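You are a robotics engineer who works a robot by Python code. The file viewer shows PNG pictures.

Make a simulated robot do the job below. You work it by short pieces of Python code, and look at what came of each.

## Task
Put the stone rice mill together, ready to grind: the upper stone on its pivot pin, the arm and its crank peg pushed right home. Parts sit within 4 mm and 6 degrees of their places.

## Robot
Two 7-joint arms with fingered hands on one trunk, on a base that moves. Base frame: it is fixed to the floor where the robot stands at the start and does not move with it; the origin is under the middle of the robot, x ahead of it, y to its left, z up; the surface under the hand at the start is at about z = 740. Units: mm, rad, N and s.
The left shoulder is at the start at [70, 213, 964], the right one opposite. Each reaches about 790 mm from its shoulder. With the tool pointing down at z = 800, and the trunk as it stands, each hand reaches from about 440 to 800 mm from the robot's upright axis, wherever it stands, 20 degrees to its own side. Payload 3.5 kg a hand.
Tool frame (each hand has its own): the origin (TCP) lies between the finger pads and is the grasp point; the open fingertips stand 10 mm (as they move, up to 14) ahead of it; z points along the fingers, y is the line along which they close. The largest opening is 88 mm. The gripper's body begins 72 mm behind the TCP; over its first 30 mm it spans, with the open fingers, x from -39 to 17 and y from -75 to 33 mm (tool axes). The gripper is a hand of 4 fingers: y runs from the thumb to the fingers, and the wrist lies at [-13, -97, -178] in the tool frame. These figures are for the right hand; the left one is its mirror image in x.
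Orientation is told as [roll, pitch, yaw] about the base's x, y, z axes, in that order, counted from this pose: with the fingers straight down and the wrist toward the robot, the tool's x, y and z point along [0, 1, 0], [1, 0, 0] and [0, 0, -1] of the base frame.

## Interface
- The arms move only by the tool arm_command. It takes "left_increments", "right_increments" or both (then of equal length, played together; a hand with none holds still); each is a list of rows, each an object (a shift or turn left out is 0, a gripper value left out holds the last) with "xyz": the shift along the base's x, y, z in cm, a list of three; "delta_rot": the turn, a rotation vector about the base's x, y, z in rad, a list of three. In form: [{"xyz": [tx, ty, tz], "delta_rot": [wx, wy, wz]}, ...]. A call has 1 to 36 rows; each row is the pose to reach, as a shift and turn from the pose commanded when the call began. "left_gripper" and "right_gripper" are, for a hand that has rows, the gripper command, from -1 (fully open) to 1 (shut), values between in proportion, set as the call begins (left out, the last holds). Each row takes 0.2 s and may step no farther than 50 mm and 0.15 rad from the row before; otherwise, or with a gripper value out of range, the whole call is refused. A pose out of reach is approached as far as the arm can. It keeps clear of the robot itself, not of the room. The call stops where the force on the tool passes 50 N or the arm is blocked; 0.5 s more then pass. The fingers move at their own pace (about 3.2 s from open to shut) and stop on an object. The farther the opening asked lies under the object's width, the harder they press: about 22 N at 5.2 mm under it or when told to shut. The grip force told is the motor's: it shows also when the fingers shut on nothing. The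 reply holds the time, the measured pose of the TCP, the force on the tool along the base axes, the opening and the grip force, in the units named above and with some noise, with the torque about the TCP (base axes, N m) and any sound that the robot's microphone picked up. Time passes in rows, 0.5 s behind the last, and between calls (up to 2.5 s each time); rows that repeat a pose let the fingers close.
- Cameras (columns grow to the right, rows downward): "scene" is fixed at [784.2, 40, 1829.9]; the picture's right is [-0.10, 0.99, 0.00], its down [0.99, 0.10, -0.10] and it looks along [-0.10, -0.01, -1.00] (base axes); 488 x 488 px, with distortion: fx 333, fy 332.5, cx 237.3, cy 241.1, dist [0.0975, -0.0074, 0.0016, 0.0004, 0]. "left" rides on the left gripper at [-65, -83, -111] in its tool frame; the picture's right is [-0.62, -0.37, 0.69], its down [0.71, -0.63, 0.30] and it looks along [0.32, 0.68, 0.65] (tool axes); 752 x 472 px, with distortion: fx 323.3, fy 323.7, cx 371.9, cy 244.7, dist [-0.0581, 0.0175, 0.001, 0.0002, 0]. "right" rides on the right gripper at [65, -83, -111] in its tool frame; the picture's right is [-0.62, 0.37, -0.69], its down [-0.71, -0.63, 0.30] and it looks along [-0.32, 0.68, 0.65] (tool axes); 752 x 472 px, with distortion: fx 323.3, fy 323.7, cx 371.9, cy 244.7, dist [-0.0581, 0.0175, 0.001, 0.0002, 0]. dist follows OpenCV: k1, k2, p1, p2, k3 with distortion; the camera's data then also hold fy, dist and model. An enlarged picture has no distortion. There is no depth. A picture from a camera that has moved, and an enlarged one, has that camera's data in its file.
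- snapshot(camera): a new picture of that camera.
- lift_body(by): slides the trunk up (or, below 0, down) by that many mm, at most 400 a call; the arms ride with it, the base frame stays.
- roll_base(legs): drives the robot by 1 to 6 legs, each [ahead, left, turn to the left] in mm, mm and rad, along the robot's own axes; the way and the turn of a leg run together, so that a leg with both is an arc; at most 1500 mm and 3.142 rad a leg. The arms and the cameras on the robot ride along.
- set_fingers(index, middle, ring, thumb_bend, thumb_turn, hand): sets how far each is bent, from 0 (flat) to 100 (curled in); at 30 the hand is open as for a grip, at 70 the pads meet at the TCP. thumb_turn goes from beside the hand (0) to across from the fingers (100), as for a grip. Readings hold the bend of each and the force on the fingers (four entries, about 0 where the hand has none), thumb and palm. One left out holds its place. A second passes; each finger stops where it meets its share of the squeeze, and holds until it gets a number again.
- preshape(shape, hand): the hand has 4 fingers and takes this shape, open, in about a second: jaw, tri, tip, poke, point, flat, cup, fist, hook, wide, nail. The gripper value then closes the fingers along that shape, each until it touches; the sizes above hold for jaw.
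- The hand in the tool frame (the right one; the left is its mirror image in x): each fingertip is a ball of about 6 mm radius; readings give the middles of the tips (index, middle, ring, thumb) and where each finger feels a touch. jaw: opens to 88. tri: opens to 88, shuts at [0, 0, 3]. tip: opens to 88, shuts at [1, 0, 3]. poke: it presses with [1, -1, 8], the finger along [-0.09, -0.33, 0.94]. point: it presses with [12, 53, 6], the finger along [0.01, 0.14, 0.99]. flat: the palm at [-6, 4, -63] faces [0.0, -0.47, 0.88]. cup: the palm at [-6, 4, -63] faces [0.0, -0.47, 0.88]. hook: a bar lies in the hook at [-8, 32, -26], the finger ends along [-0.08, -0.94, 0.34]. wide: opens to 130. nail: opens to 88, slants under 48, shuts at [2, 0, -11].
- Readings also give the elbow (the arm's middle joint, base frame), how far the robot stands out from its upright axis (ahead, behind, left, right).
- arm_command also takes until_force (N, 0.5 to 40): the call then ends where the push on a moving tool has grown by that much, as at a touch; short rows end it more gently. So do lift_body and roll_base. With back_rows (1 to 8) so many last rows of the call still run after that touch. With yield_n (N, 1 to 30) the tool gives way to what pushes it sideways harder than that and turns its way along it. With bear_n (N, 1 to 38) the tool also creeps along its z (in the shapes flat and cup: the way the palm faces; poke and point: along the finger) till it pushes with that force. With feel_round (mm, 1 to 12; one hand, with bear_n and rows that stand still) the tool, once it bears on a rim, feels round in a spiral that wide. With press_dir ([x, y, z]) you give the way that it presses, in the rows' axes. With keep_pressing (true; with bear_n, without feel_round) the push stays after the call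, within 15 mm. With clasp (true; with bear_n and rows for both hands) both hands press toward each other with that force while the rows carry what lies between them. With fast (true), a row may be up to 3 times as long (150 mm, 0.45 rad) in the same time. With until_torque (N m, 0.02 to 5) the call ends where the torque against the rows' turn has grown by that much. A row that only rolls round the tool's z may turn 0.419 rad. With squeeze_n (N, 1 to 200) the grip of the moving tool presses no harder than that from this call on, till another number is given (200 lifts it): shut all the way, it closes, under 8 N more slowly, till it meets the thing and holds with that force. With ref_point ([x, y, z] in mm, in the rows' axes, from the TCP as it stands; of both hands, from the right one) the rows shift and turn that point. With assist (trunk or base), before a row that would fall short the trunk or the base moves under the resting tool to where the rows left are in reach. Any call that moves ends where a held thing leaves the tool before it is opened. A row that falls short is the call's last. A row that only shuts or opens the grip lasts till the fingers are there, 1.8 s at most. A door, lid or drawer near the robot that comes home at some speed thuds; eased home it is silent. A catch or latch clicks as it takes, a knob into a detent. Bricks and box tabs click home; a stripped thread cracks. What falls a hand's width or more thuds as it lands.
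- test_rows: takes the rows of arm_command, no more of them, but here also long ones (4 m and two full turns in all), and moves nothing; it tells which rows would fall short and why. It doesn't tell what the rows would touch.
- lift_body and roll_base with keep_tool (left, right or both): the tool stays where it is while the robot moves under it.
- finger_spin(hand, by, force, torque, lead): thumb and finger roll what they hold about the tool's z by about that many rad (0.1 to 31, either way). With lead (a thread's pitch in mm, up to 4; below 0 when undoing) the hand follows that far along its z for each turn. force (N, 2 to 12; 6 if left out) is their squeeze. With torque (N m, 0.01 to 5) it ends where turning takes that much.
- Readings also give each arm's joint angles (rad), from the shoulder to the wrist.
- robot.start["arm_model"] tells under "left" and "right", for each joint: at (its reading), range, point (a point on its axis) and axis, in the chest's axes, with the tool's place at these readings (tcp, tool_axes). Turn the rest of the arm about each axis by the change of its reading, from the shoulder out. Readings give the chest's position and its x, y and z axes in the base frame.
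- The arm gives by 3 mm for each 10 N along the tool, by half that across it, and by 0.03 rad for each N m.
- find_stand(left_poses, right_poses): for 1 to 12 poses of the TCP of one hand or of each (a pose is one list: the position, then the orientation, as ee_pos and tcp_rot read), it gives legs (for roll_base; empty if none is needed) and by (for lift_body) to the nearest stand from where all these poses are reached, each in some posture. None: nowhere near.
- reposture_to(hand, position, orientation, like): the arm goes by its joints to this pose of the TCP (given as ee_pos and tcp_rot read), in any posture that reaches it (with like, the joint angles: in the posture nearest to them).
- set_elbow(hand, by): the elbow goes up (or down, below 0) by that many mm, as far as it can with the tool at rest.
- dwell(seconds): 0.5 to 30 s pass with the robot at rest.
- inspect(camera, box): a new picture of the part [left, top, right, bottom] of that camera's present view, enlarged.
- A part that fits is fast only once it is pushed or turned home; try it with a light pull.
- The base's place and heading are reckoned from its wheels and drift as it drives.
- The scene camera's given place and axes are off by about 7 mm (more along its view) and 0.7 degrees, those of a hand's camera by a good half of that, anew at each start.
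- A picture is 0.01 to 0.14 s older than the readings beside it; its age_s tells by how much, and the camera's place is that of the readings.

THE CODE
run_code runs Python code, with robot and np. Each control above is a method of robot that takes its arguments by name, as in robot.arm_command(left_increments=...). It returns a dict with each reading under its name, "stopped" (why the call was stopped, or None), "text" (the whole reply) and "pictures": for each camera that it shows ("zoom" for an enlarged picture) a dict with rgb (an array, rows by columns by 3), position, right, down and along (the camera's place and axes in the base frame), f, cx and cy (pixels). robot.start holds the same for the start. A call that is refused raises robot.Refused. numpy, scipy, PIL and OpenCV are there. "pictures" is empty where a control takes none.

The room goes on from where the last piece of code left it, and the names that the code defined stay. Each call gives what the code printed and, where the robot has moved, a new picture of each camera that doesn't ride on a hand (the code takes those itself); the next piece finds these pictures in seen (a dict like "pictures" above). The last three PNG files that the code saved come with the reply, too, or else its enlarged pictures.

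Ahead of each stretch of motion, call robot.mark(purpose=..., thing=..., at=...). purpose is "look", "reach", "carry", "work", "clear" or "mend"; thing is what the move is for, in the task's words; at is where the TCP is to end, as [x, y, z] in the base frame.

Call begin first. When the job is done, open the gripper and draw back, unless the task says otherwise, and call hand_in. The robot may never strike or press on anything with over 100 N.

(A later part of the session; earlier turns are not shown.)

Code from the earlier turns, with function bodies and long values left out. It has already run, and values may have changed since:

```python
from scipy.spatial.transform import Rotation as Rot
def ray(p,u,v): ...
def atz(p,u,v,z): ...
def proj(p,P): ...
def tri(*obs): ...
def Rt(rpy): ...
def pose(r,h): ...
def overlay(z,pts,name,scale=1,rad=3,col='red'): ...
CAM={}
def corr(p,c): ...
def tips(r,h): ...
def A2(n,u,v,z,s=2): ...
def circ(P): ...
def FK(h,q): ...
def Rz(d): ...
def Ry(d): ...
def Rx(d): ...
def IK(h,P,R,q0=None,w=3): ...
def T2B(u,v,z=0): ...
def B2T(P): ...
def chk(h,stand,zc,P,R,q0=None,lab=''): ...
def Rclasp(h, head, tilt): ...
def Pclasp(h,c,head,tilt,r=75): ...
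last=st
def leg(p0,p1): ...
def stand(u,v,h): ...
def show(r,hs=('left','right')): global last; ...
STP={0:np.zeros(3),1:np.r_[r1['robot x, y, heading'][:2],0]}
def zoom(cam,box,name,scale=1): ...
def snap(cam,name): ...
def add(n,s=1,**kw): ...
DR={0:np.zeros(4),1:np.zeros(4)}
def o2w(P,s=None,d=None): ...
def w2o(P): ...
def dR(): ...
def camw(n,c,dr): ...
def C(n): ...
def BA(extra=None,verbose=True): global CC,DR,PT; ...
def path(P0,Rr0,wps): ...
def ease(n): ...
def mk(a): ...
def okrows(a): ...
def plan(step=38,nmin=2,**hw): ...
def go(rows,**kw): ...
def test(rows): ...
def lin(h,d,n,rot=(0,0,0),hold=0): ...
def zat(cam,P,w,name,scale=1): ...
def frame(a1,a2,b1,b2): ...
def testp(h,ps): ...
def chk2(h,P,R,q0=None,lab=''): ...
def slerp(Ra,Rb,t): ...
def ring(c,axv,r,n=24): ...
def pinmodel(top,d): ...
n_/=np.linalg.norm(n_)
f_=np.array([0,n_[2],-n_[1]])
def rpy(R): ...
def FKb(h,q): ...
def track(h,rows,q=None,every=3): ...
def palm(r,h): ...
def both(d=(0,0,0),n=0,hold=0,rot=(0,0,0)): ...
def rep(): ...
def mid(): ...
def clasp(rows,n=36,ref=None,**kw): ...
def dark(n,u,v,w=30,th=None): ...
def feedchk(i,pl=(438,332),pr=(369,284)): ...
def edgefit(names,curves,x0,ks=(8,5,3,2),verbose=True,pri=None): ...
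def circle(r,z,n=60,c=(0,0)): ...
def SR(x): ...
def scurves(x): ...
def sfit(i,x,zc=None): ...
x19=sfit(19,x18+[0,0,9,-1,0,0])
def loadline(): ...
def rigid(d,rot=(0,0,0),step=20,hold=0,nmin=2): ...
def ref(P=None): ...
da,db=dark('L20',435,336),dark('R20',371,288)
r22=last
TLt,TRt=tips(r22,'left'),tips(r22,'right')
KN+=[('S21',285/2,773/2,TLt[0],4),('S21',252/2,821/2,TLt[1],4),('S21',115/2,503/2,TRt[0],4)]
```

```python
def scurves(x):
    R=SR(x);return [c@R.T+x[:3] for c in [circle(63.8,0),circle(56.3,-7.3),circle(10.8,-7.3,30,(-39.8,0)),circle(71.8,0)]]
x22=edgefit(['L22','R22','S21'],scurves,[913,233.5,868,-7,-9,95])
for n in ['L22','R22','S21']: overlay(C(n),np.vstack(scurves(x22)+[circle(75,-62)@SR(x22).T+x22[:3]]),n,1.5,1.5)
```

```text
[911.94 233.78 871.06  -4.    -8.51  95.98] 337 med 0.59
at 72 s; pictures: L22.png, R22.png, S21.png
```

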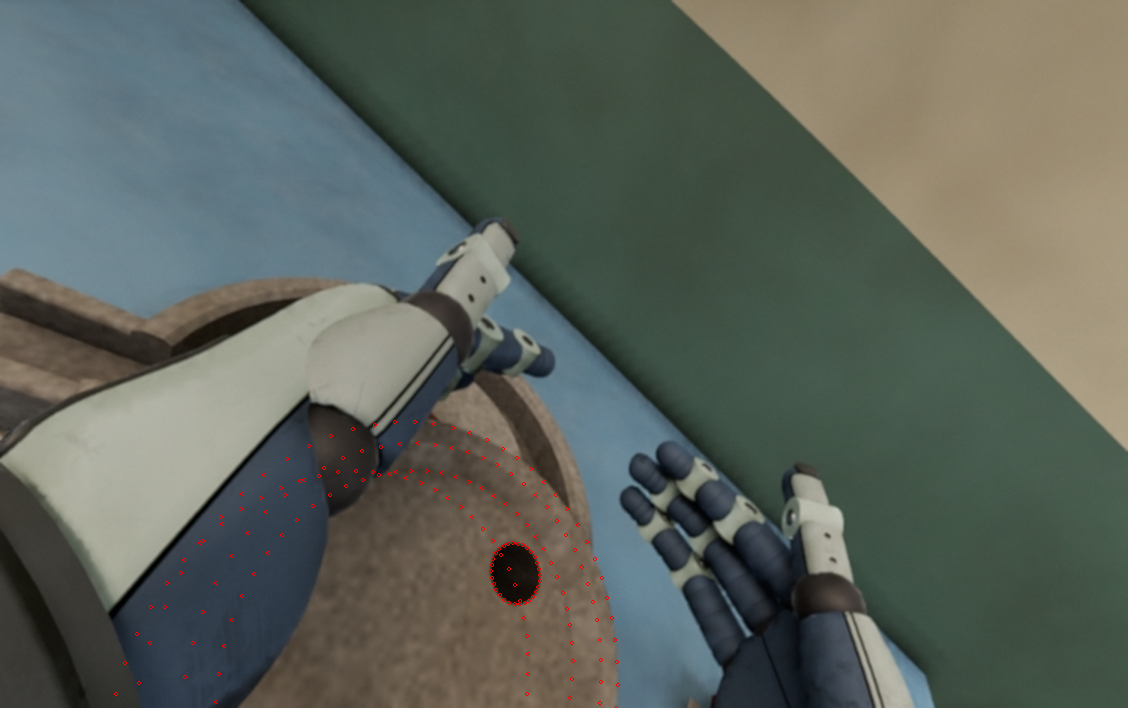

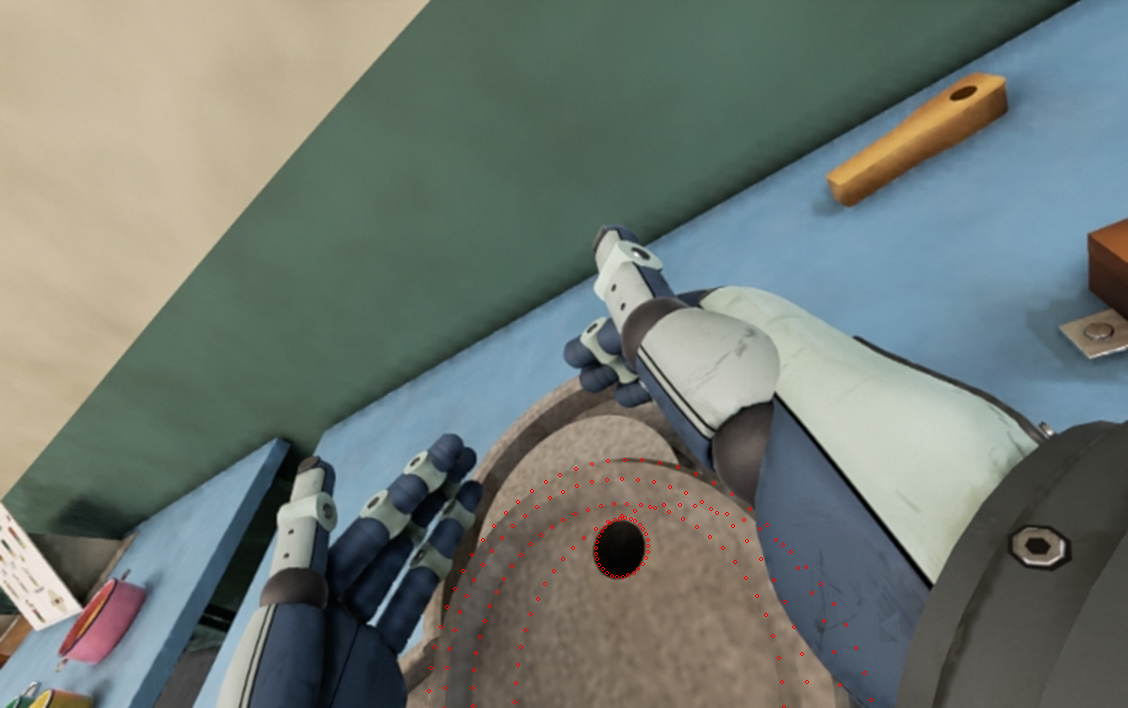

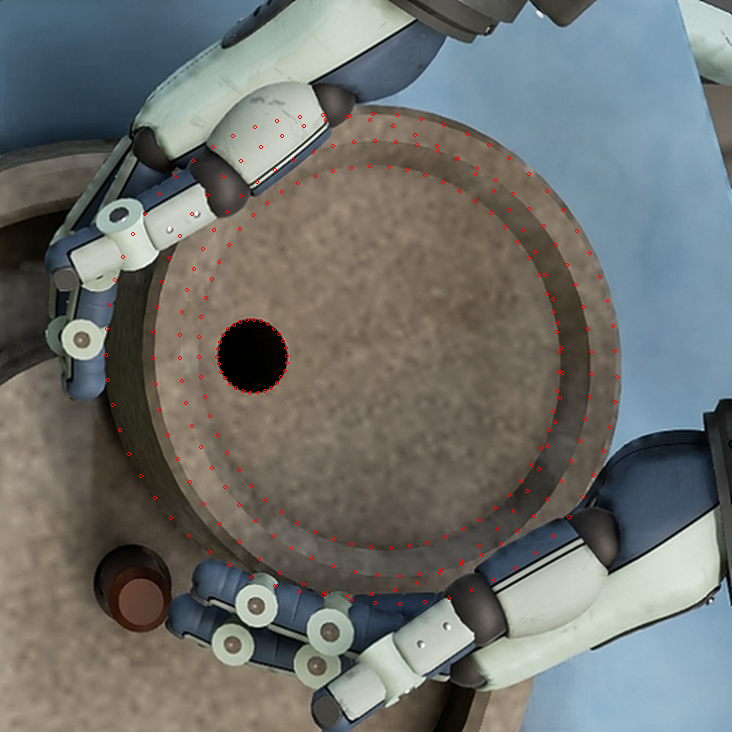

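```python
def clasp_pose(x,h,gap,dz=0,head=-52,tilt=13.5,roll=3,below=8,r=69.5,back=1.0):
    Rs=Rot.from_rotvec(np.radians([x[3],x[4],0])).as_matrix()
    sg=1 if h=='left' else -1
    R=Rz(head)@Rx(-sg*roll)@Rclasp(h,0,tilt)
    pm=Rz(head)@np.array([-back,sg*(r+gap),-below+dz])
    R=dR().T@Rs@R
    return w2o(x[:3]+Rs@pm)-R@np.array([6*sg,4,-63.]),R
xs=x22.copy();xs[2]=870;xs[3:5]=[-4.8,-8.1]
for h in ['left','right']:
    P,R=clasp_pose(xs,h,0);print(P,R@n_,(o2w(P+np.array(last[h+'_fingertips'])@R.T)-xs[:3])@SR(xs))
Pl,Rl=pose(last,'left');Pr,Rr=pose(last,'right');lat=Rz(-52)@[0,1,0]
rows=plan(**{h:[clasp_pose(xs,h,24,48),clasp_pose(xs,h,22,12),clasp_pose(xs,h,12,0)] for h in ['left','right']},step=20);test(rows)
robot.mark(purpose='mend',thing='upper stone',at=clasp_pose(xs,'left',0)[0].tolist())
go(rows);rep()
x23=sfit(23,x22)
```

```text
[938.913 222.32  869.644] [-0.782 -0.623 -0.008] [[-40.917 -62.676 -10.938]
 [-47.034 -73.716 -29.258]
 [-40.018 -78.78  -44.958]
 [-10.369 -90.023  18.265]]
[920.127 207.103 868.201] [0.767 0.632 0.111] [[-77.904  -8.911 -13.084]
 [-75.656  -9.647 -25.394]
 [-75.484  -2.678 -39.811]
 [-84.704  30.994  16.048]]
8 every row is in reach
left fingertips at the last pose, as now bent (base frame): [[990.0, 210.0, 873.0], [1004.0, 204.0, 858.0], [1011.0, 211.0, 842.0], [1009.0, 245.0, 902.0]]
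right fingertips at the last pose, as now bent (base frame): [[922.0, 151.0, 865.0], [926.0, 153.0, 852.0], [921.0, 150.0, 837.0], [881.0, 141.0, 889.0]]
t 73.0 stopped: stopped in row 1 (left hand): the held thing left the tool; the commanded pose is now the measured one base [581.0, 568.9, -0.825] chest [587.6, 565.1, 1103.3]
  left [937.3, 208.9, 923.3] [-1.448, 0.195, -0.402] F [0.4, -0.1, 0.0] T [0.03, 0.0, -0.01] w 35.5 g 0.0 ff [0.0, 0.0, 0.0, 0.1, 0.0, 0.0] q [1.555, 0.686, 0.812, 2.175, -0.813, 0.833, -0.307]
  right [912.5, 190.9, 923.5] [1.471, 0.219, -1.428] F [-0.2, -1.0, -0.1] T [-0.01, -0.01, -0.03] w 34.1 g 0.0 ff [0.0, 0.0, 0.0, 0.0, 0.0, 0.0] q [1.126, 0.641, 1.194, 2.203, -1.136, 0.993, -0.86]
   left joints allow a turn about the tool's z of [3.665, 0.0]
   right joints allow a turn about the tool's z of [0.0, -3.665]
   stops so far 1
   stopped in row 1 (left hand) the held thing left the tool; the commanded pose is now the measured one
  > stopped in row 1 (left hand): the held thing left the tool; the commanded pose is now the measured one
palms [965.977 265.448 924.253] [850.425 177.963 922.93 ] 144.94019611340357
left F tool [-0.07   0.4   -0.074] T tool [ 0.006  0.029 -0.011] [33.0, 21.0, 14.0, 33.0, 17.0]
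right F tool [ 0.077  0.96  -0.35 ] T tool [-0.028  0.015 -0.009] [32.0, 29.0, 27.0, 74.0, 25.0]
[912.48 234.27 868.71  -3.65  -8.85  95.7 ] 342 med 0.66
stone top rel palms [  5.4  13.8 -54.7]
at 73 s; pictures: scene, L23.png, R23.png, S23.png
```

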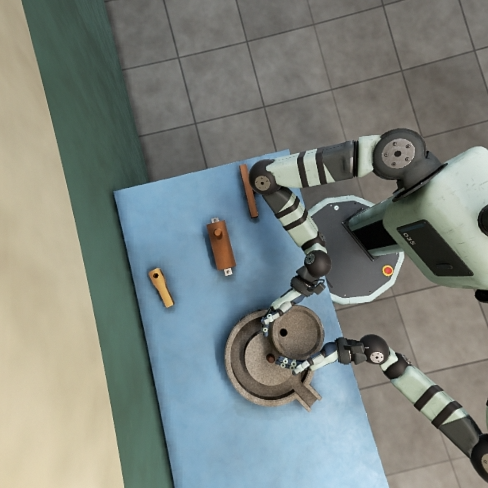

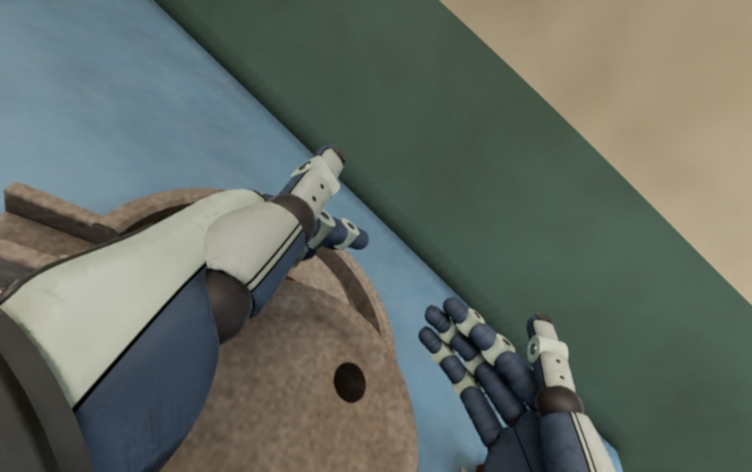

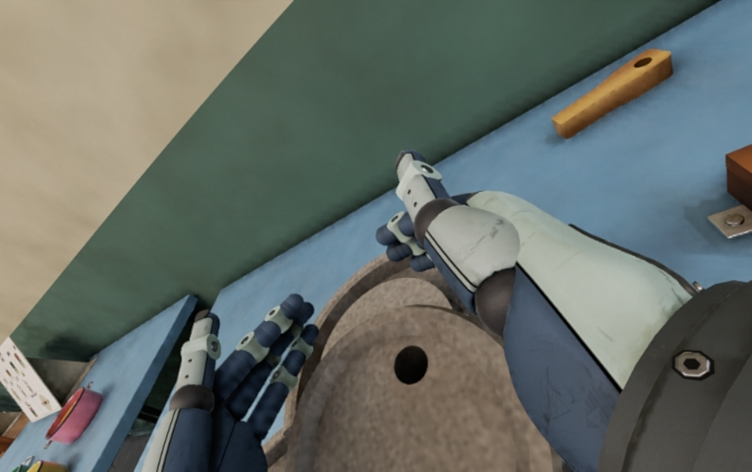

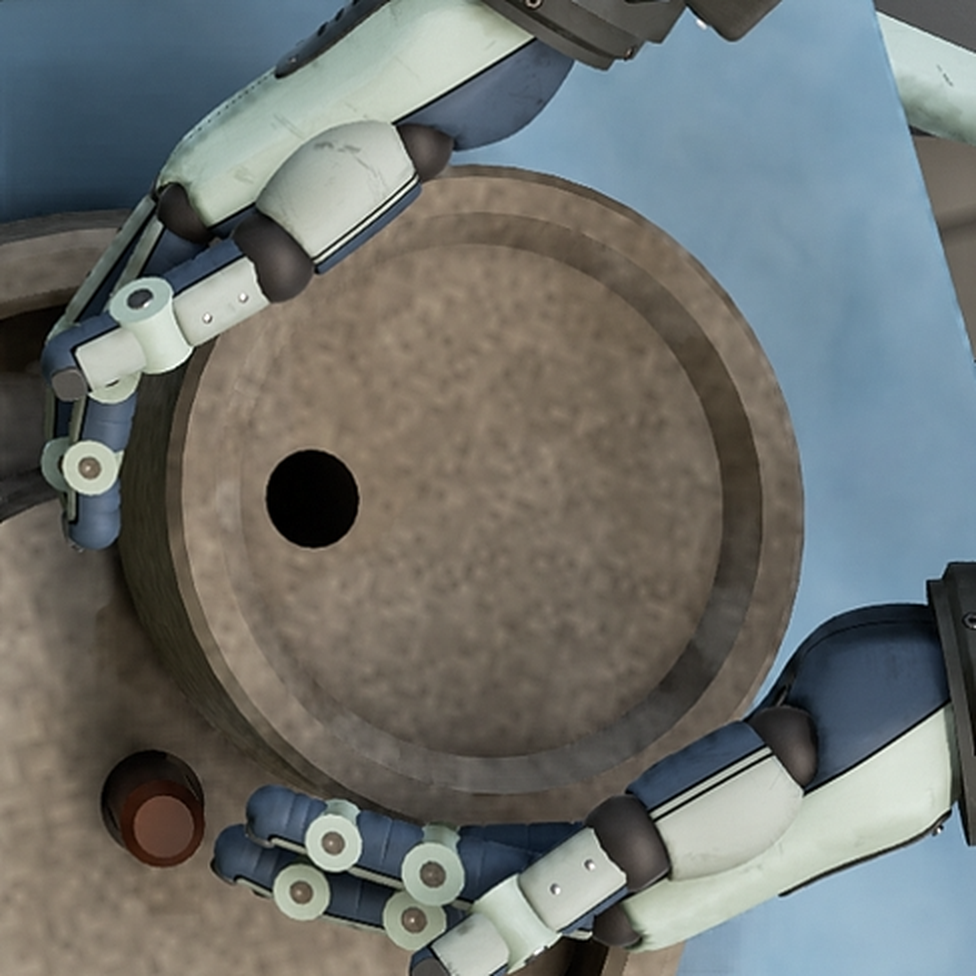

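```python
xs=np.array([912.3,234.1,869.2,-4.5,-8.4,96])
def cp(h,g,dz=0): return clasp_pose(xs,h,g,dz,back=-1)
rows=plan(**{h:[cp(h,24,46),cp(h,22,12),cp(h,10,0)] for h in ['left','right']},step=20)
go(rows);rep()
if last['stopped'] and 'held thing' in last['stopped']:
    rows=plan(**{h:[cp(h,24,42),cp(h,22,12),cp(h,10,0)] for h in ['left','right']},step=20);go(rows);rep()
print([cp(h,10)[0] for h in ['left','right']])
if not last['stopped']:
    go(plan(**{h:[cp(h,-2,0)] for h in ['left','right']},step=4));rep()
x24=sfit(24,x23)
```

```text
t 75.6 stopped: None base [581.0, 568.9, -0.825] chest [587.8, 564.9, 1103.6]
  left [948.8, 227.7, 870.1] [-1.518, 0.062, -0.401] F [3.7, 1.0, 3.2] T [-0.05, -0.08, 0.01] w 34.6 g 3.0 ff [4.6, 0.0, 0.0, 0.0, 0.0, 0.1] q [1.285, 0.644, 0.763, 1.991, -1.206, 0.6, -0.628]
  right [914.1, 198.2, 866.1] [1.637, 0.13, -1.361] F [0.2, -0.7, 0.1] T [-0.04, -0.03, 0.0] w 34.1 g 0.1 ff [0.1, 0.0, 0.0, 0.0, 0.0, 0.0] q [0.906, 0.572, 1.164, 1.936, -1.25, 0.583, -0.834]
   left_touch [[-5.7, 35.3, -14.8], None, None, None]
   left joints allow a turn about the tool's z of [3.491, -4.189]
   right joints allow a turn about the tool's z of [4.014, -3.316]
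   stops so far 1
  > stops so far: 1
palms [977.004 284.419 867.19 ] [853.556 182.599 855.513] 160.44624649238008
left F tool [-3.251  2.812 -2.54 ] T tool [-0.014 -0.015  0.093] [30.0, 21.0, 14.0, 33.0, 17.0]
right F tool [0.19  0.707 0.063] T tool [ 0.006  0.021 -0.045] [32.0, 29.0, 27.0, 74.0, 25.0]
[array([948.254, 227.393, 869.882]), array([913.985, 199.605, 866.925])]
t 76.9 stopped: None base [581.0, 568.8, -0.825] chest [587.8, 564.5, 1103.5]
  left [944.6, 221.5, 869.8] [-1.518, 0.064, -0.396] F [11.0, 5.7, 2.2] T [0.0, -0.07, 0.06] w 33.7 g 5.7 ff [11.2, 0.1, 0.0, 0.1, 0.1, 0.1] q [1.274, 0.618, 0.777, 1.979, -1.216, 0.625, -0.639]
  right [919.7, 204.6, 868.2] [1.632, 0.125, -1.367] F [-6.1, -6.7, 0.4] T [-0.21, 0.17, 0.08] w 34.1 g 4.9 ff [0.1, 0.8, 1.3, 0.0, 0.1, 7.8] q [0.897, 0.538, 1.171, 1.923, -1.274, 0.602, -0.871]
   left_touch [[-7.2, 30.3, -35.9], None, None, None]
   right_touch [None, [-10.0, 45.8, 4.6], [-25.0, 50.0, -4.1], None]
   left joints allow a turn about the tool's z of [3.491, -4.189]
   right joints allow a turn about the tool's z of [4.014, -3.316]
   stops so far 1
  > stops so far: 1
palms [972.515 278.362 866.883] [859.034 189.263 857.936] 144.55681124118507
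left F tool [-2.199  7.793 -9.631] T tool [-0.065  0.023  0.061] [28.0, 21.0, 14.0, 33.0, 17.0]
right F tool [ 1.507  5.235 -7.251] T tool [ 0.064 -0.217 -0.168] [32.0, 29.0, 27.0, 74.0, 25.0]
[910.42 233.45 871.41  -4.34  -7.19  94.51] 390 med 0.58
stone top rel palms [-4.4  1.   9.2]
at 77 s; pictures: scene, L24.png, R24.png, S24.png
```

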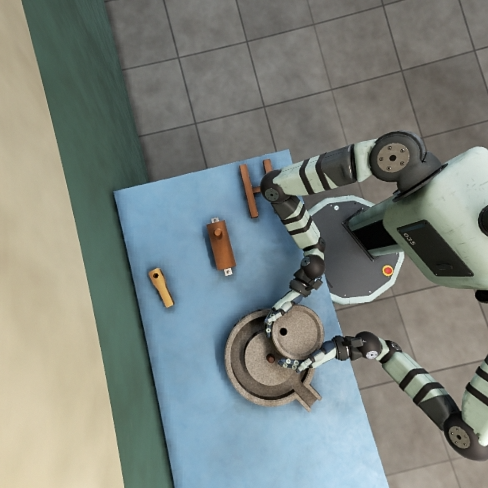

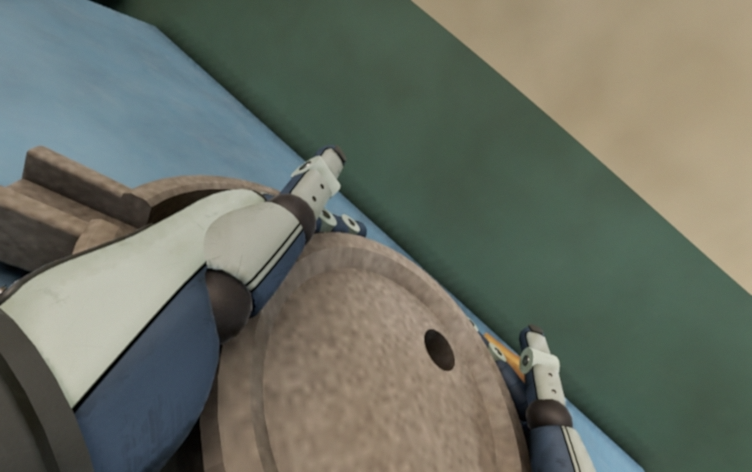

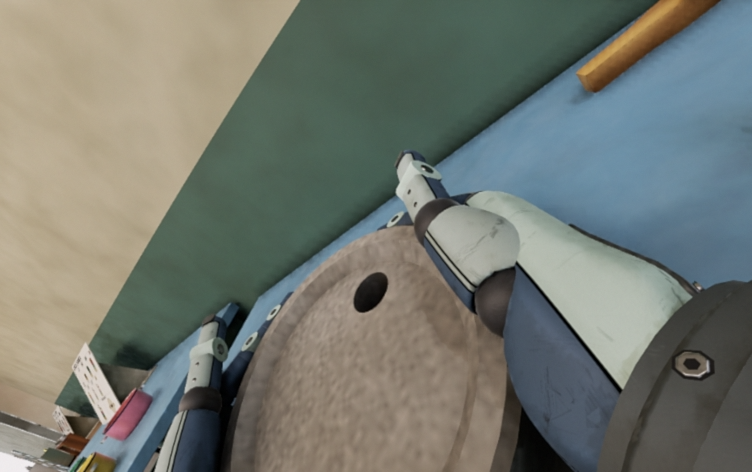

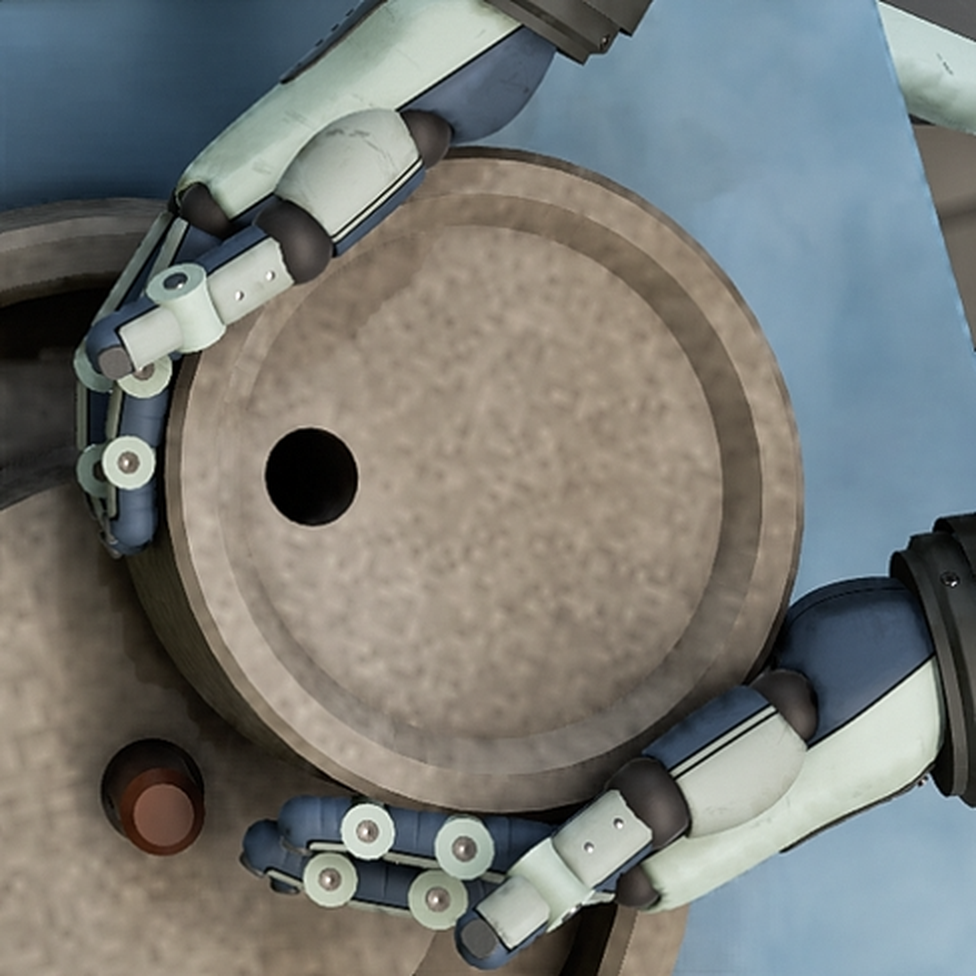

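```python
for h in ['left','right']:
    r=robot.preshape(shape='flat',hand=h);show(r,[h])
xs=np.array([911.0,233.7,869.8,-4.5,-8.0,95])
def cp(h,g,dz=0,back=9): return clasp_pose(xs,h,g,dz,back=back,tilt=12)
go(plan(**{h:[cp(h,4,0,1),cp(h,4,0,9),cp(h,-6,0,9)] for h in ['left','right']},step=6));rep()
x25=sfit(25,x24)
def cop():
    for h in ['left','right']:
        P,R=pose(last,h);F=R.T@np.array(last.get(h+'_mean force',last[h+'_wrist_force']));T=1000*R.T@np.array(last[h+'_torque'])
        p0=np.cross(F,T)/(F@F);pm=np.array([6 if h=='left' else -6,4,-63.])
        p=p0+F*((-5-(p0-pm)@n_)/(F@n_));d=p-pm
        print(h,'cop up,f',round(-d[0] if h=='left' else d[0],1),round(d@f_,1),'|F|',np.linalg.norm(F).round(1))
cop()
```

```text
t 77.8 stopped: None base [580.9, 568.8, -0.825] chest [587.4, 564.5, 1103.5]
  left [942.7, 222.1, 867.5] [-1.512, 0.068, -0.41] F [8.4, 4.8, 2.1] T [0.14, -0.19, -0.28] w 0.0 g 0.1 ff [0.0, 0.1, 0.0, 0.0, 0.1, 9.9] q [1.283, 0.62, 0.77, 1.981, -1.196, 0.618, -0.62]
   right_touch [None, [-9.2, 45.5, 4.0], [-24.9, 50.4, -4.6], None]
   stops so far 1
  > stops so far: 1
t 78.7 stopped: None base [581.0, 568.9, -0.825] chest [586.6, 563.2, 1102.8]
  right [919.8, 205.1, 868.4] [1.63, 0.126, -1.365] F [-7.4, -4.7, 0.8] T [-0.12, 0.2, 0.15] w 80.8 g 0.0 ff [0.1, 0.0, 0.0, 0.1, 0.1, 9.6] q [0.901, 0.538, 1.171, 1.925, -1.267, 0.604, -0.867]
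   stops so far 1
  > stops so far: 1
t 80.3 stopped: None base [580.9, 568.9, -0.825] chest [586.5, 563.2, 1102.4]
  left [932.9, 228.4, 867.9] [-1.531, 0.045, -0.401] F [19.2, 16.1, 2.4] T [0.36, -0.31, -0.61] w 0.0 g 0.1 ff [0.0, 0.0, 0.0, 0.0, 0.0, 25.3] q [1.194, 0.635, 0.84, 2.0, -1.236, 0.579, -0.733]
  right [911.4, 212.4, 867.0] [1.635, 0.101, -1.369] F [-18.6, -15.5, -0.8] T [-0.34, 0.38, 0.53] w 80.8 g 0.1 ff [0.0, 0.0, 0.0, 0.0, 0.1, 24.4] q [0.771, 0.557, 1.3, 1.95, -1.225, 0.527, -0.969]
   left joints allow a turn about the tool's z of [3.491, -4.189]
   right joints allow a turn about the tool's z of [4.014, -3.316]
   stops so far 1
  > stops so far: 1
palms [961.1   285.078 864.235] [850.778 196.968 856.618] 141.39391694730938
left F tool [ -2.02   11.273 -22.415] T tool [0.583 0.479 0.168] [0.0, 0.0, 1.0, 32.0, 1.0]
right F tool [  1.727  11.48  -21.262] T tool [ 0.498 -0.492 -0.225] [1.0, 1.0, 0.0, 32.0, 0.0]
[910.71 234.19 870.15  -2.4   -6.72  93.39] 253 med 0.89
stone top rel palms [ 5.6 -5.6  9.9]
left cop up,f -9.0 1.3 |F| 25.2
right cop up,f -11.9 5.8 |F| 24.2
at 80 s; pictures: scene, L25.png, R25.png, S25.png
```

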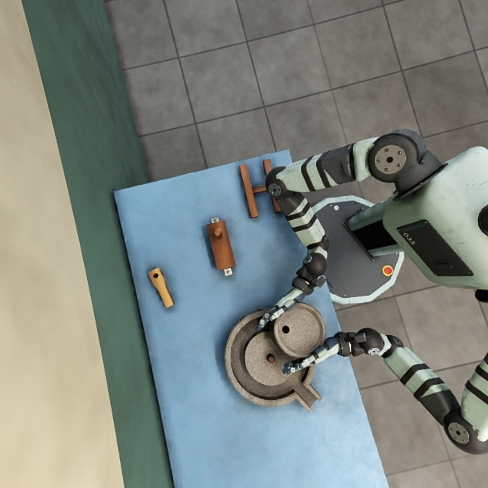

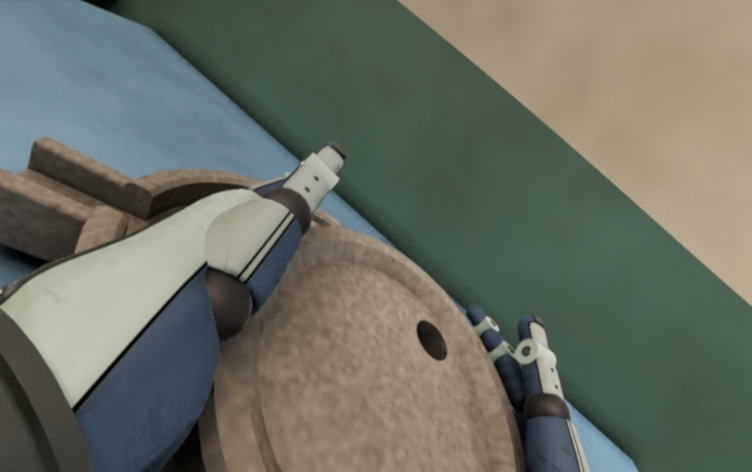

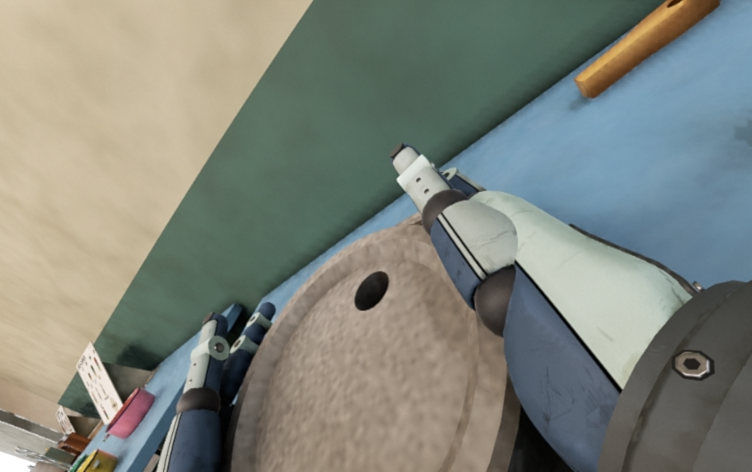

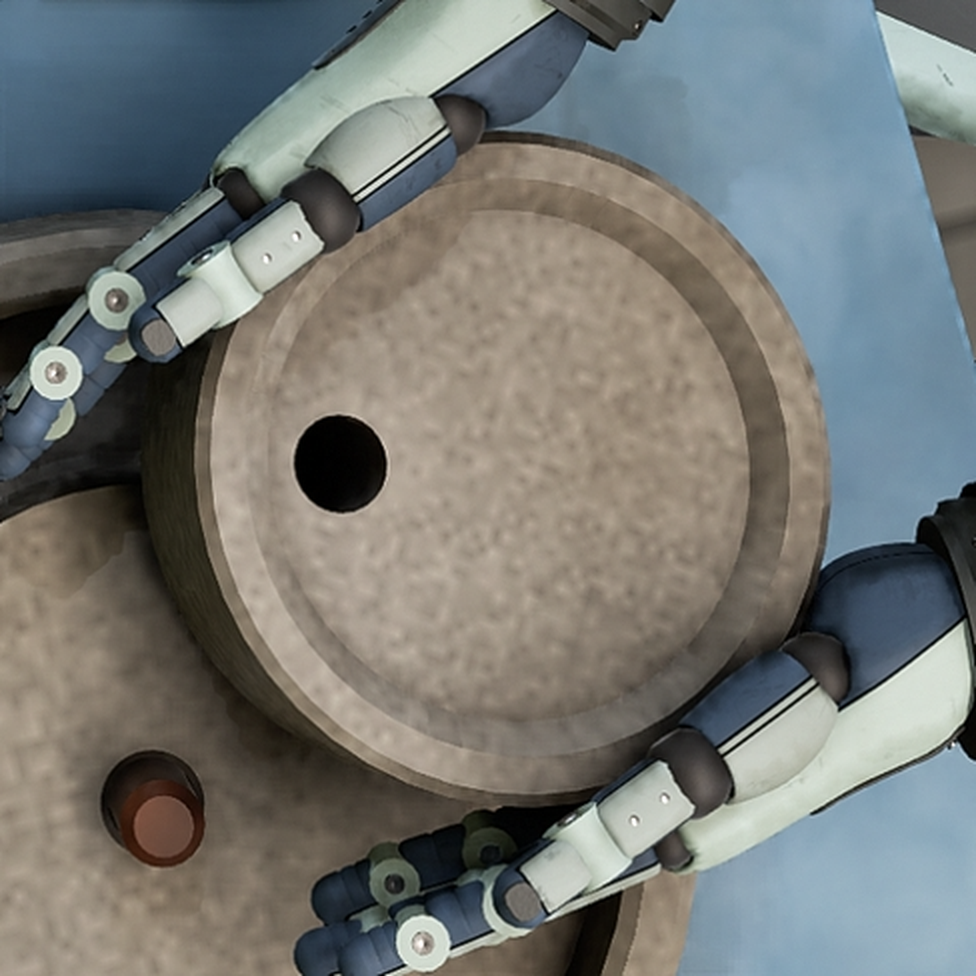

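```python
x25=edgefit(['L25','R25','S25'],scurves,[908.5,236,869,-4.5,-8,94],ks=(10,6,4,3,2));print(x25[:3]-o2w(mid()))
print(dark('L25',431,340),dark('R25',371,290))
lt=palm(last,'left')-palm(last,'right');lt/=np.linalg.norm(lt)
seq=[(2,0),(4,1),(4,6),(4,12),(4,16),(4,16)]
rows={'left_increments':mk([np.r_[-lt*s+[0,0,z],0,0,0] for s,z in seq]),'right_increments':mk([np.r_[lt*s+[0,0,z],0,0,0] for s,z in seq])}
robot.mark(purpose='carry',thing='upper stone',at=[1022,160,868])
go(rows);rep();cop();loadline()
x26=sfit(26,x25+[0,0,9,0,0,0]);print(dark('L26',431,340),dark('R26',371,290))
```

```text
[909.37 235.54 864.32  -7.56  -7.1   90.23] 267 med 0.92
[ 4.294 -4.237  4.068]
(np.float64(431.381679389313), np.float64(340.10178117048343), np.int64(786)) (np.float64(371.32142857142856), np.float64(290.61471861471864), np.int64(924))
t 82.0 stopped: None base [581.0, 568.8, -0.825] chest [588.1, 562.0, 1101.6]
  left [933.0, 229.1, 880.0] [-1.534, 0.05, -0.402] F [25.5, 21.0, -10.9] T [-0.26, -0.07, -0.7] w 0.0 g 0.0 ff [0.0, 0.0, 0.0, 0.1, 0.0, 32.6] q [1.216, 0.649, 0.84, 2.046, -1.237, 0.595, -0.749]
  right [913.7, 212.4, 875.8] [1.64, 0.108, -1.364] F [-26.0, -20.8, -14.6] T [-0.17, -0.3, 0.73] w 80.8 g 0.0 ff [0.1, 0.0, 0.0, 0.0, 0.0, 33.9] q [0.787, 0.564, 1.3, 1.984, -1.23, 0.545, -0.986]
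   left joints allow a turn about the tool's z of [3.491, -4.014]
   right joints allow a turn about the tool's z of [0.524, -3.316]
   stops so far 1
  > stops so far: 1
palms [961.226 285.75  876.126] [853.184 196.78  865.087] 140.39552021502834
left F tool [ 11.195  15.776 -28.911] T tool [ 0.703 -0.177  0.192] [0.0, 0.0, 1.0, 32.0, 1.0]
right F tool [-10.81   16.505 -30.537] T tool [ 0.768  0.179 -0.175] [1.0, 1.0, 0.0, 70.0, 0.0]
left cop up,f -13.3 5.2 |F| 34.8
right cop up,f -11.3 4.3 |F| 36.4
sumF [ -0.5   0.2 -25.5] line [ 4.333 -1.364] T [ 35. 110.  -4.]
[910.91 236.36 871.17  -8.14  -6.48  88.82] 276 med 0.95
stone top rel palms [ 4.6 -3.6  0.7]
(np.float64(426.85804816223066), np.float64(341.70088719898604), np.int64(789)) (np.float64(372.7082896117524), np.float64(291.5750262329486), np.int64(953))
at 82 s; pictures: scene, L26.png, R26.png, S26.png
```

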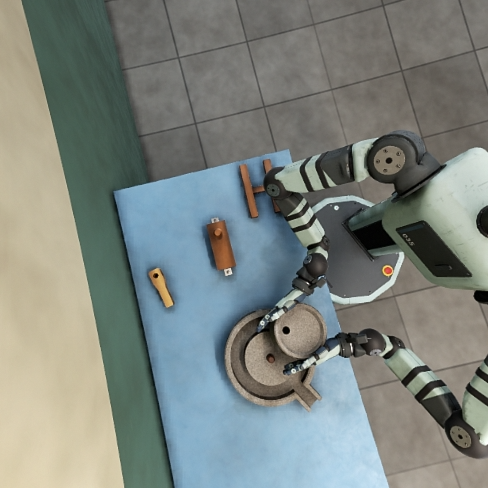

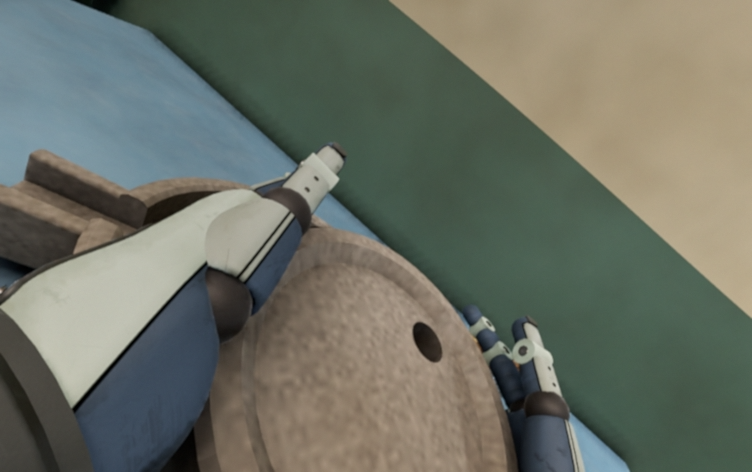

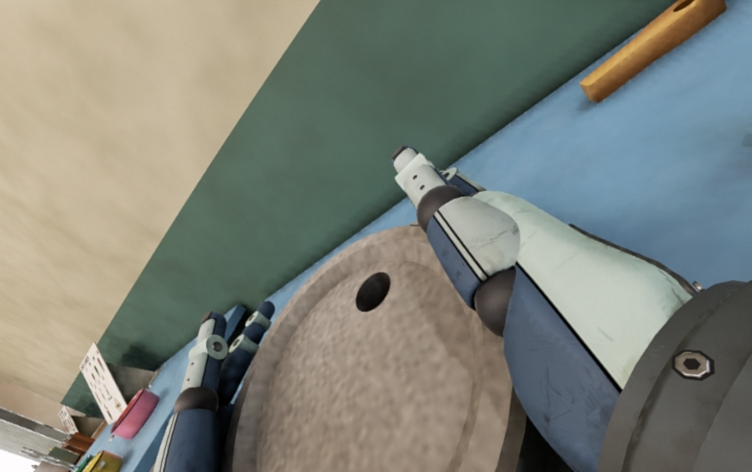

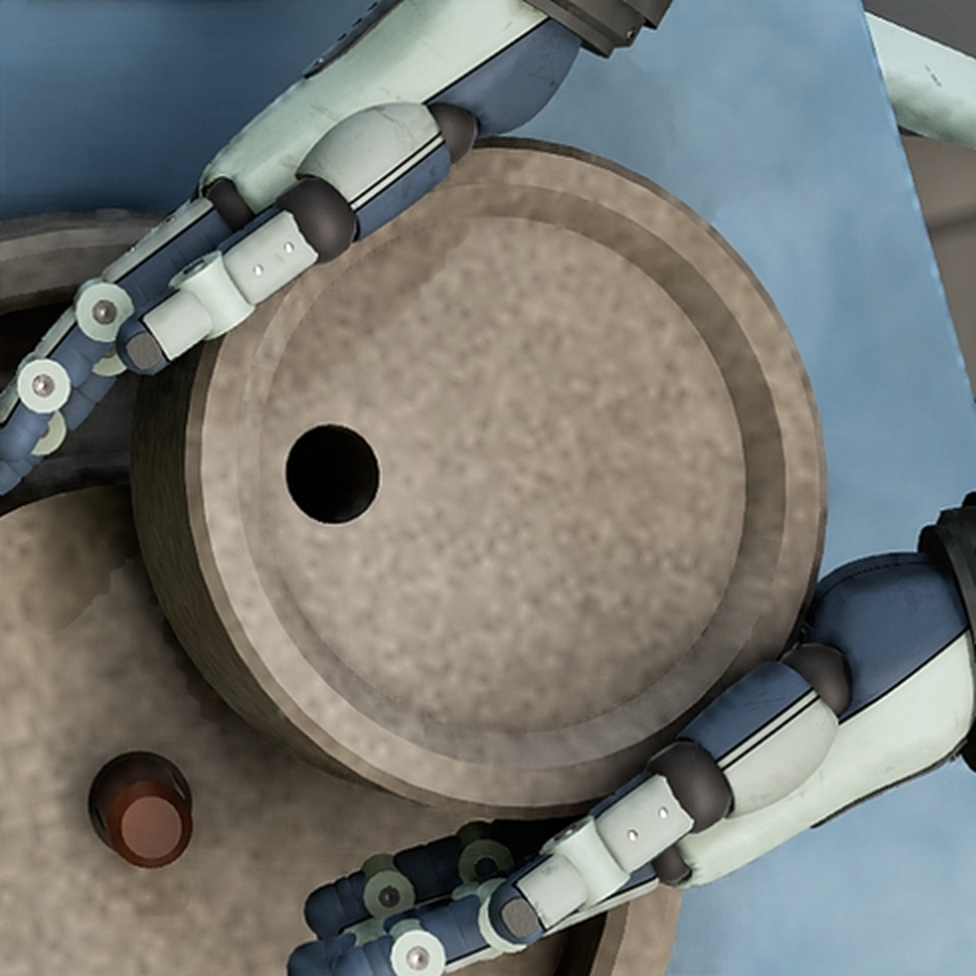

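```python
def mcurves(x,m):
    R=SR(x);return [c@R.T+x[:3] for c in [circle(63.8,0,90),circle(m[0],-m[1],90),circle(m[2],-m[1],30,(-m[3],0)),circle(m[4],0,90),circle(m[5],-m[6],90)]]
m0=np.array([56.3,7.3,10.8,39.8,71.8,75,3])
def arc(r,z,a0,a1,n=40): t=np.radians(np.linspace(a0,a1,n));return np.c_[r*np.cos(t),r*np.sin(t),np.full(n,z)]
y=edgefit(['Lstone','stone'],lambda y:mcurves(np.r_[y[:3],0,0,y[3]],y[4:]),np.r_[495.5,95.3,823,38.6,m0],ks=(4,3,2,2))
MS=y[4:]
y2=edgefit(['Lsock5'],lambda y:[c+[y[0],y[1],y[2]] for c in [arc(75,-MS[6],-10,100),arc(71.8,0,-10,100),arc(63.8,0,0,340),arc(75,-y[3],-10,100)]],[495.5,95.3,822,62],ks=(10,6,3,2),pri=lambda y:(y[:2]-[495.5,95.3])/2)
def fitS(n,x,a0=None,a1=None,zp=None,ks=(8,5,3,2),hb=61.5):
    def cv(x):
        c=mcurves(x,MS)
        if a0 is not None: c.append(arc(75,-hb,a0,a1,60)@SR(np.r_[x[:5],0]).T+x[:3])
        return c
    x=edgefit([n],cv,x,ks=ks,pri=(lambda x:[(x[2]-zp)*.5]*20) if zp else None)
    overlay(C(n),np.vstack(cv(x)),n,2 if CAM[n]=='scene' else 1.5,1.2);return x
for i in [23,26]:
    xi=np.array([912.3,234.1,869.2,-4.5,-8.4,96]) if i==23 else np.array([910,236.4,875,-5,-8,91])
    fitS('L%d'%i,xi);fitS('R%d'%i,xi);fitS('S%d'%i,xi,-85,-15,xi[2])
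```

```text
[495.77  95.53 823.79  38.72  56.9    7.18  10.62  39.94  71.84  74.94   3.26] 690 med 0.53
[492.78  94.24 821.72  62.8 ] 109 med 0.32
[913.93 235.9  868.53  -5.15  -7.28  94.41] 137 med 0.45
[913.41 235.42 868.9   -4.62  -8.04  95.78] 173 med 0.41
[912.1  233.9  870.4   -5.2   -8.33  95.52] 367 med 0.05
[903.09 241.89 876.17  -3.56 -10.16  99.39] 174 med 0.5
[904.82 240.64 878.45  -7.89  -5.99  86.86] 122 med 0.67
[909.76 236.63 874.88   1.4  -14.76  88.73] 208 med 0.87
at 82 s; pictures: L26.png, R26.png, S26.png
```

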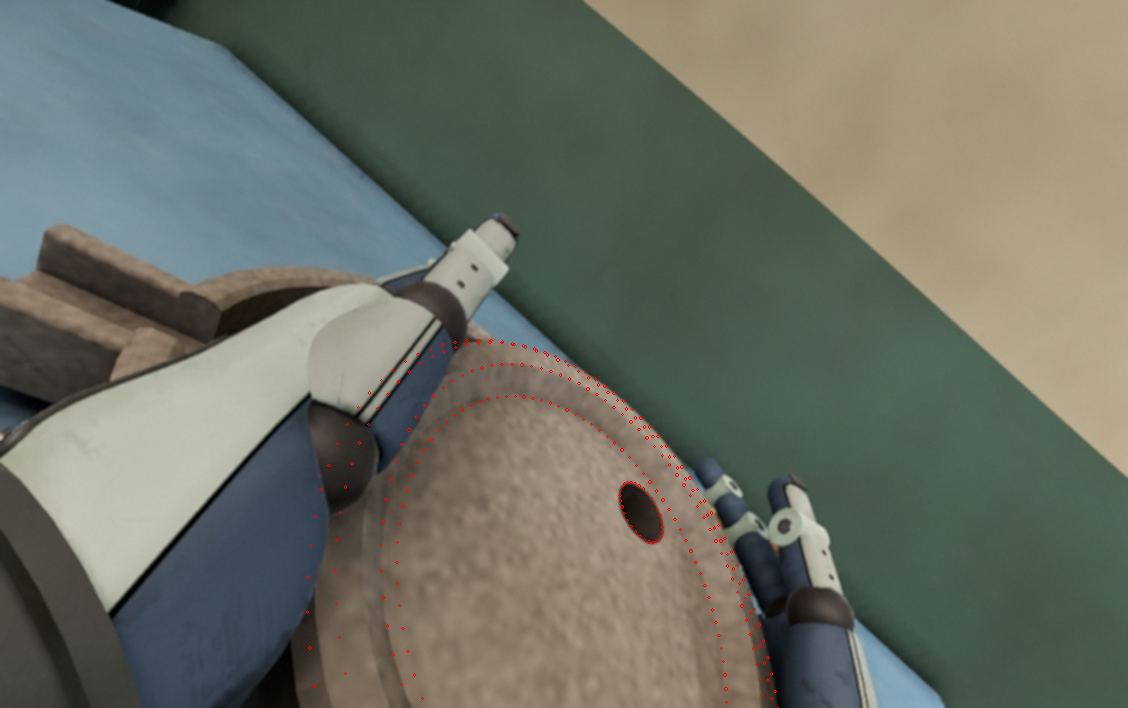

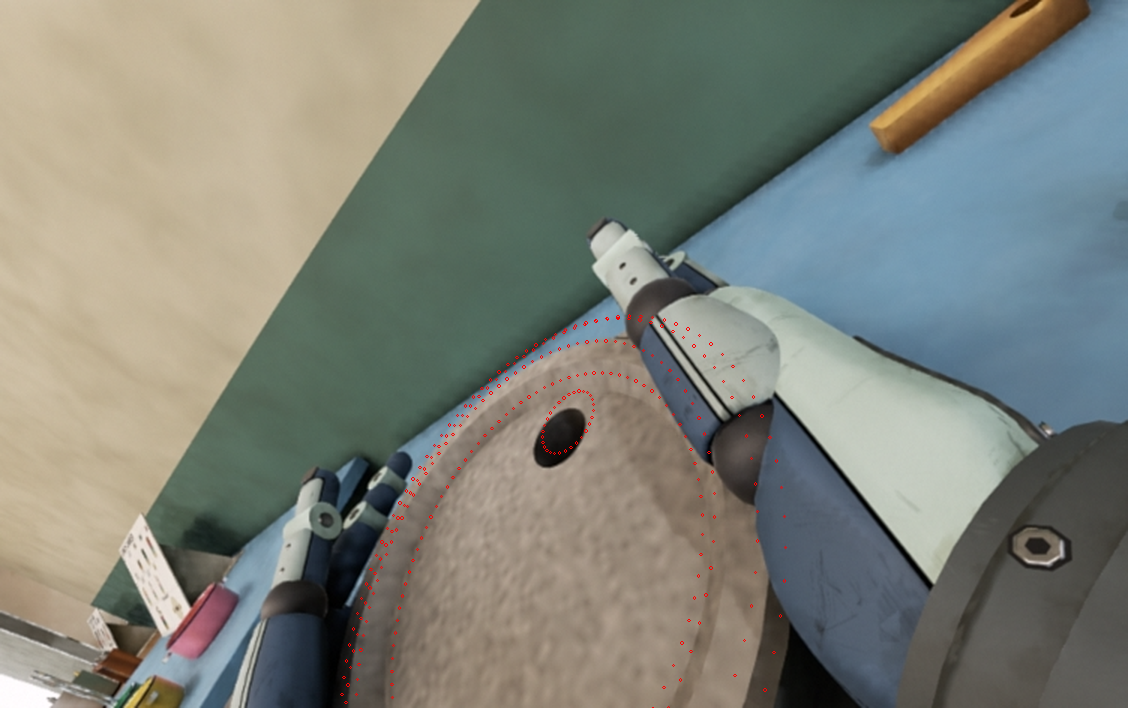

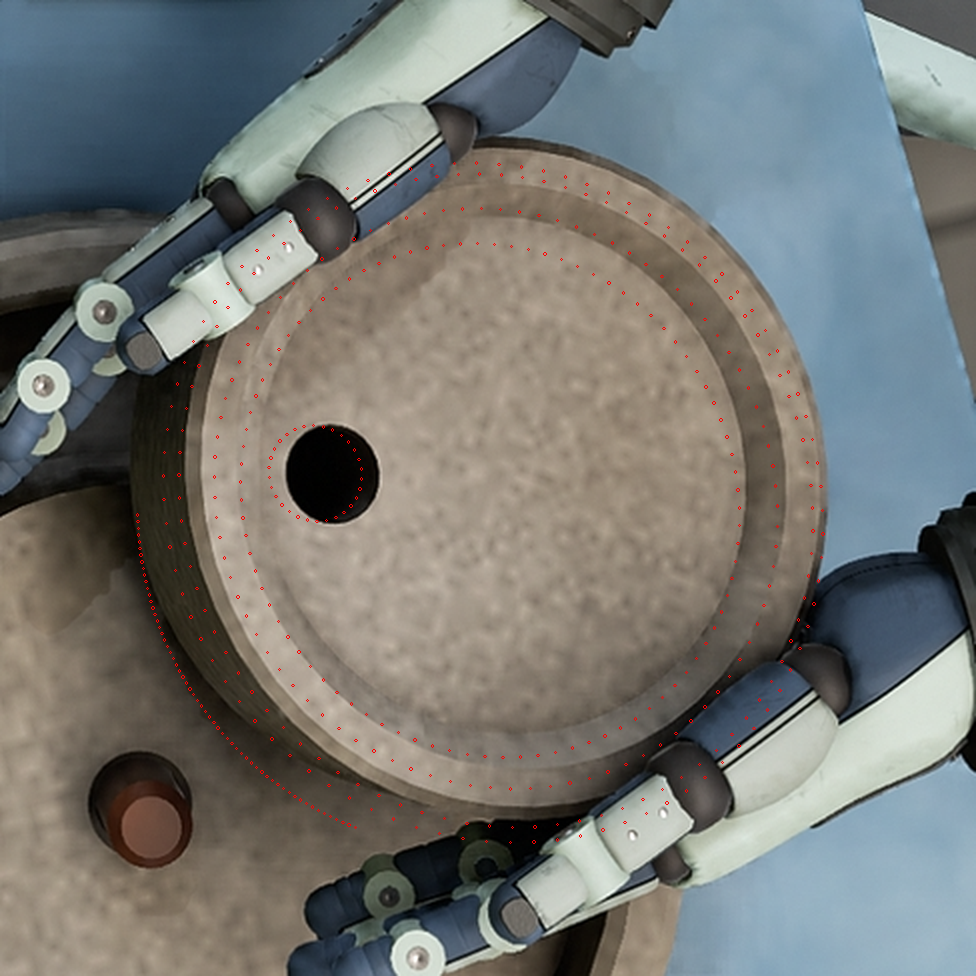

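```python
xi=np.array([903.3,241.3,876.2,-5,-8.3,96])
xl=fitS('L26',xi);xr=fitS('R26',xi);xsn=fitS('S26',xi,-85,-15,(xl[2]+xr[2])/2)
print(xsn[:3]-o2w(mid()))
xi=np.array([903.3,240.3,868.2,-5,-8.3,96])
for n in ['L25','R25']: edgefit([n],lambda x:mcurves(x,MS),xi)
```

```text
[902.72 242.26 876.36  -3.46 -10.32  99.87] 172 med 0.48
[906.68 242.11 875.14  -5.44  -9.09  96.05] 194 med 0.44
[904.35 239.48 877.9   -5.32  -9.21  96.16] 386 med 0.04
[-1.988 -0.518  7.47 ]
[901.85 241.99 867.72  -5.69 -10.26 100.31] 183 med 0.66
[906.2  242.31 866.    -5.51  -8.01  95.59] 201 med 0.48
at 82 s; pictures: L26.png, R26.png, S26.png
```

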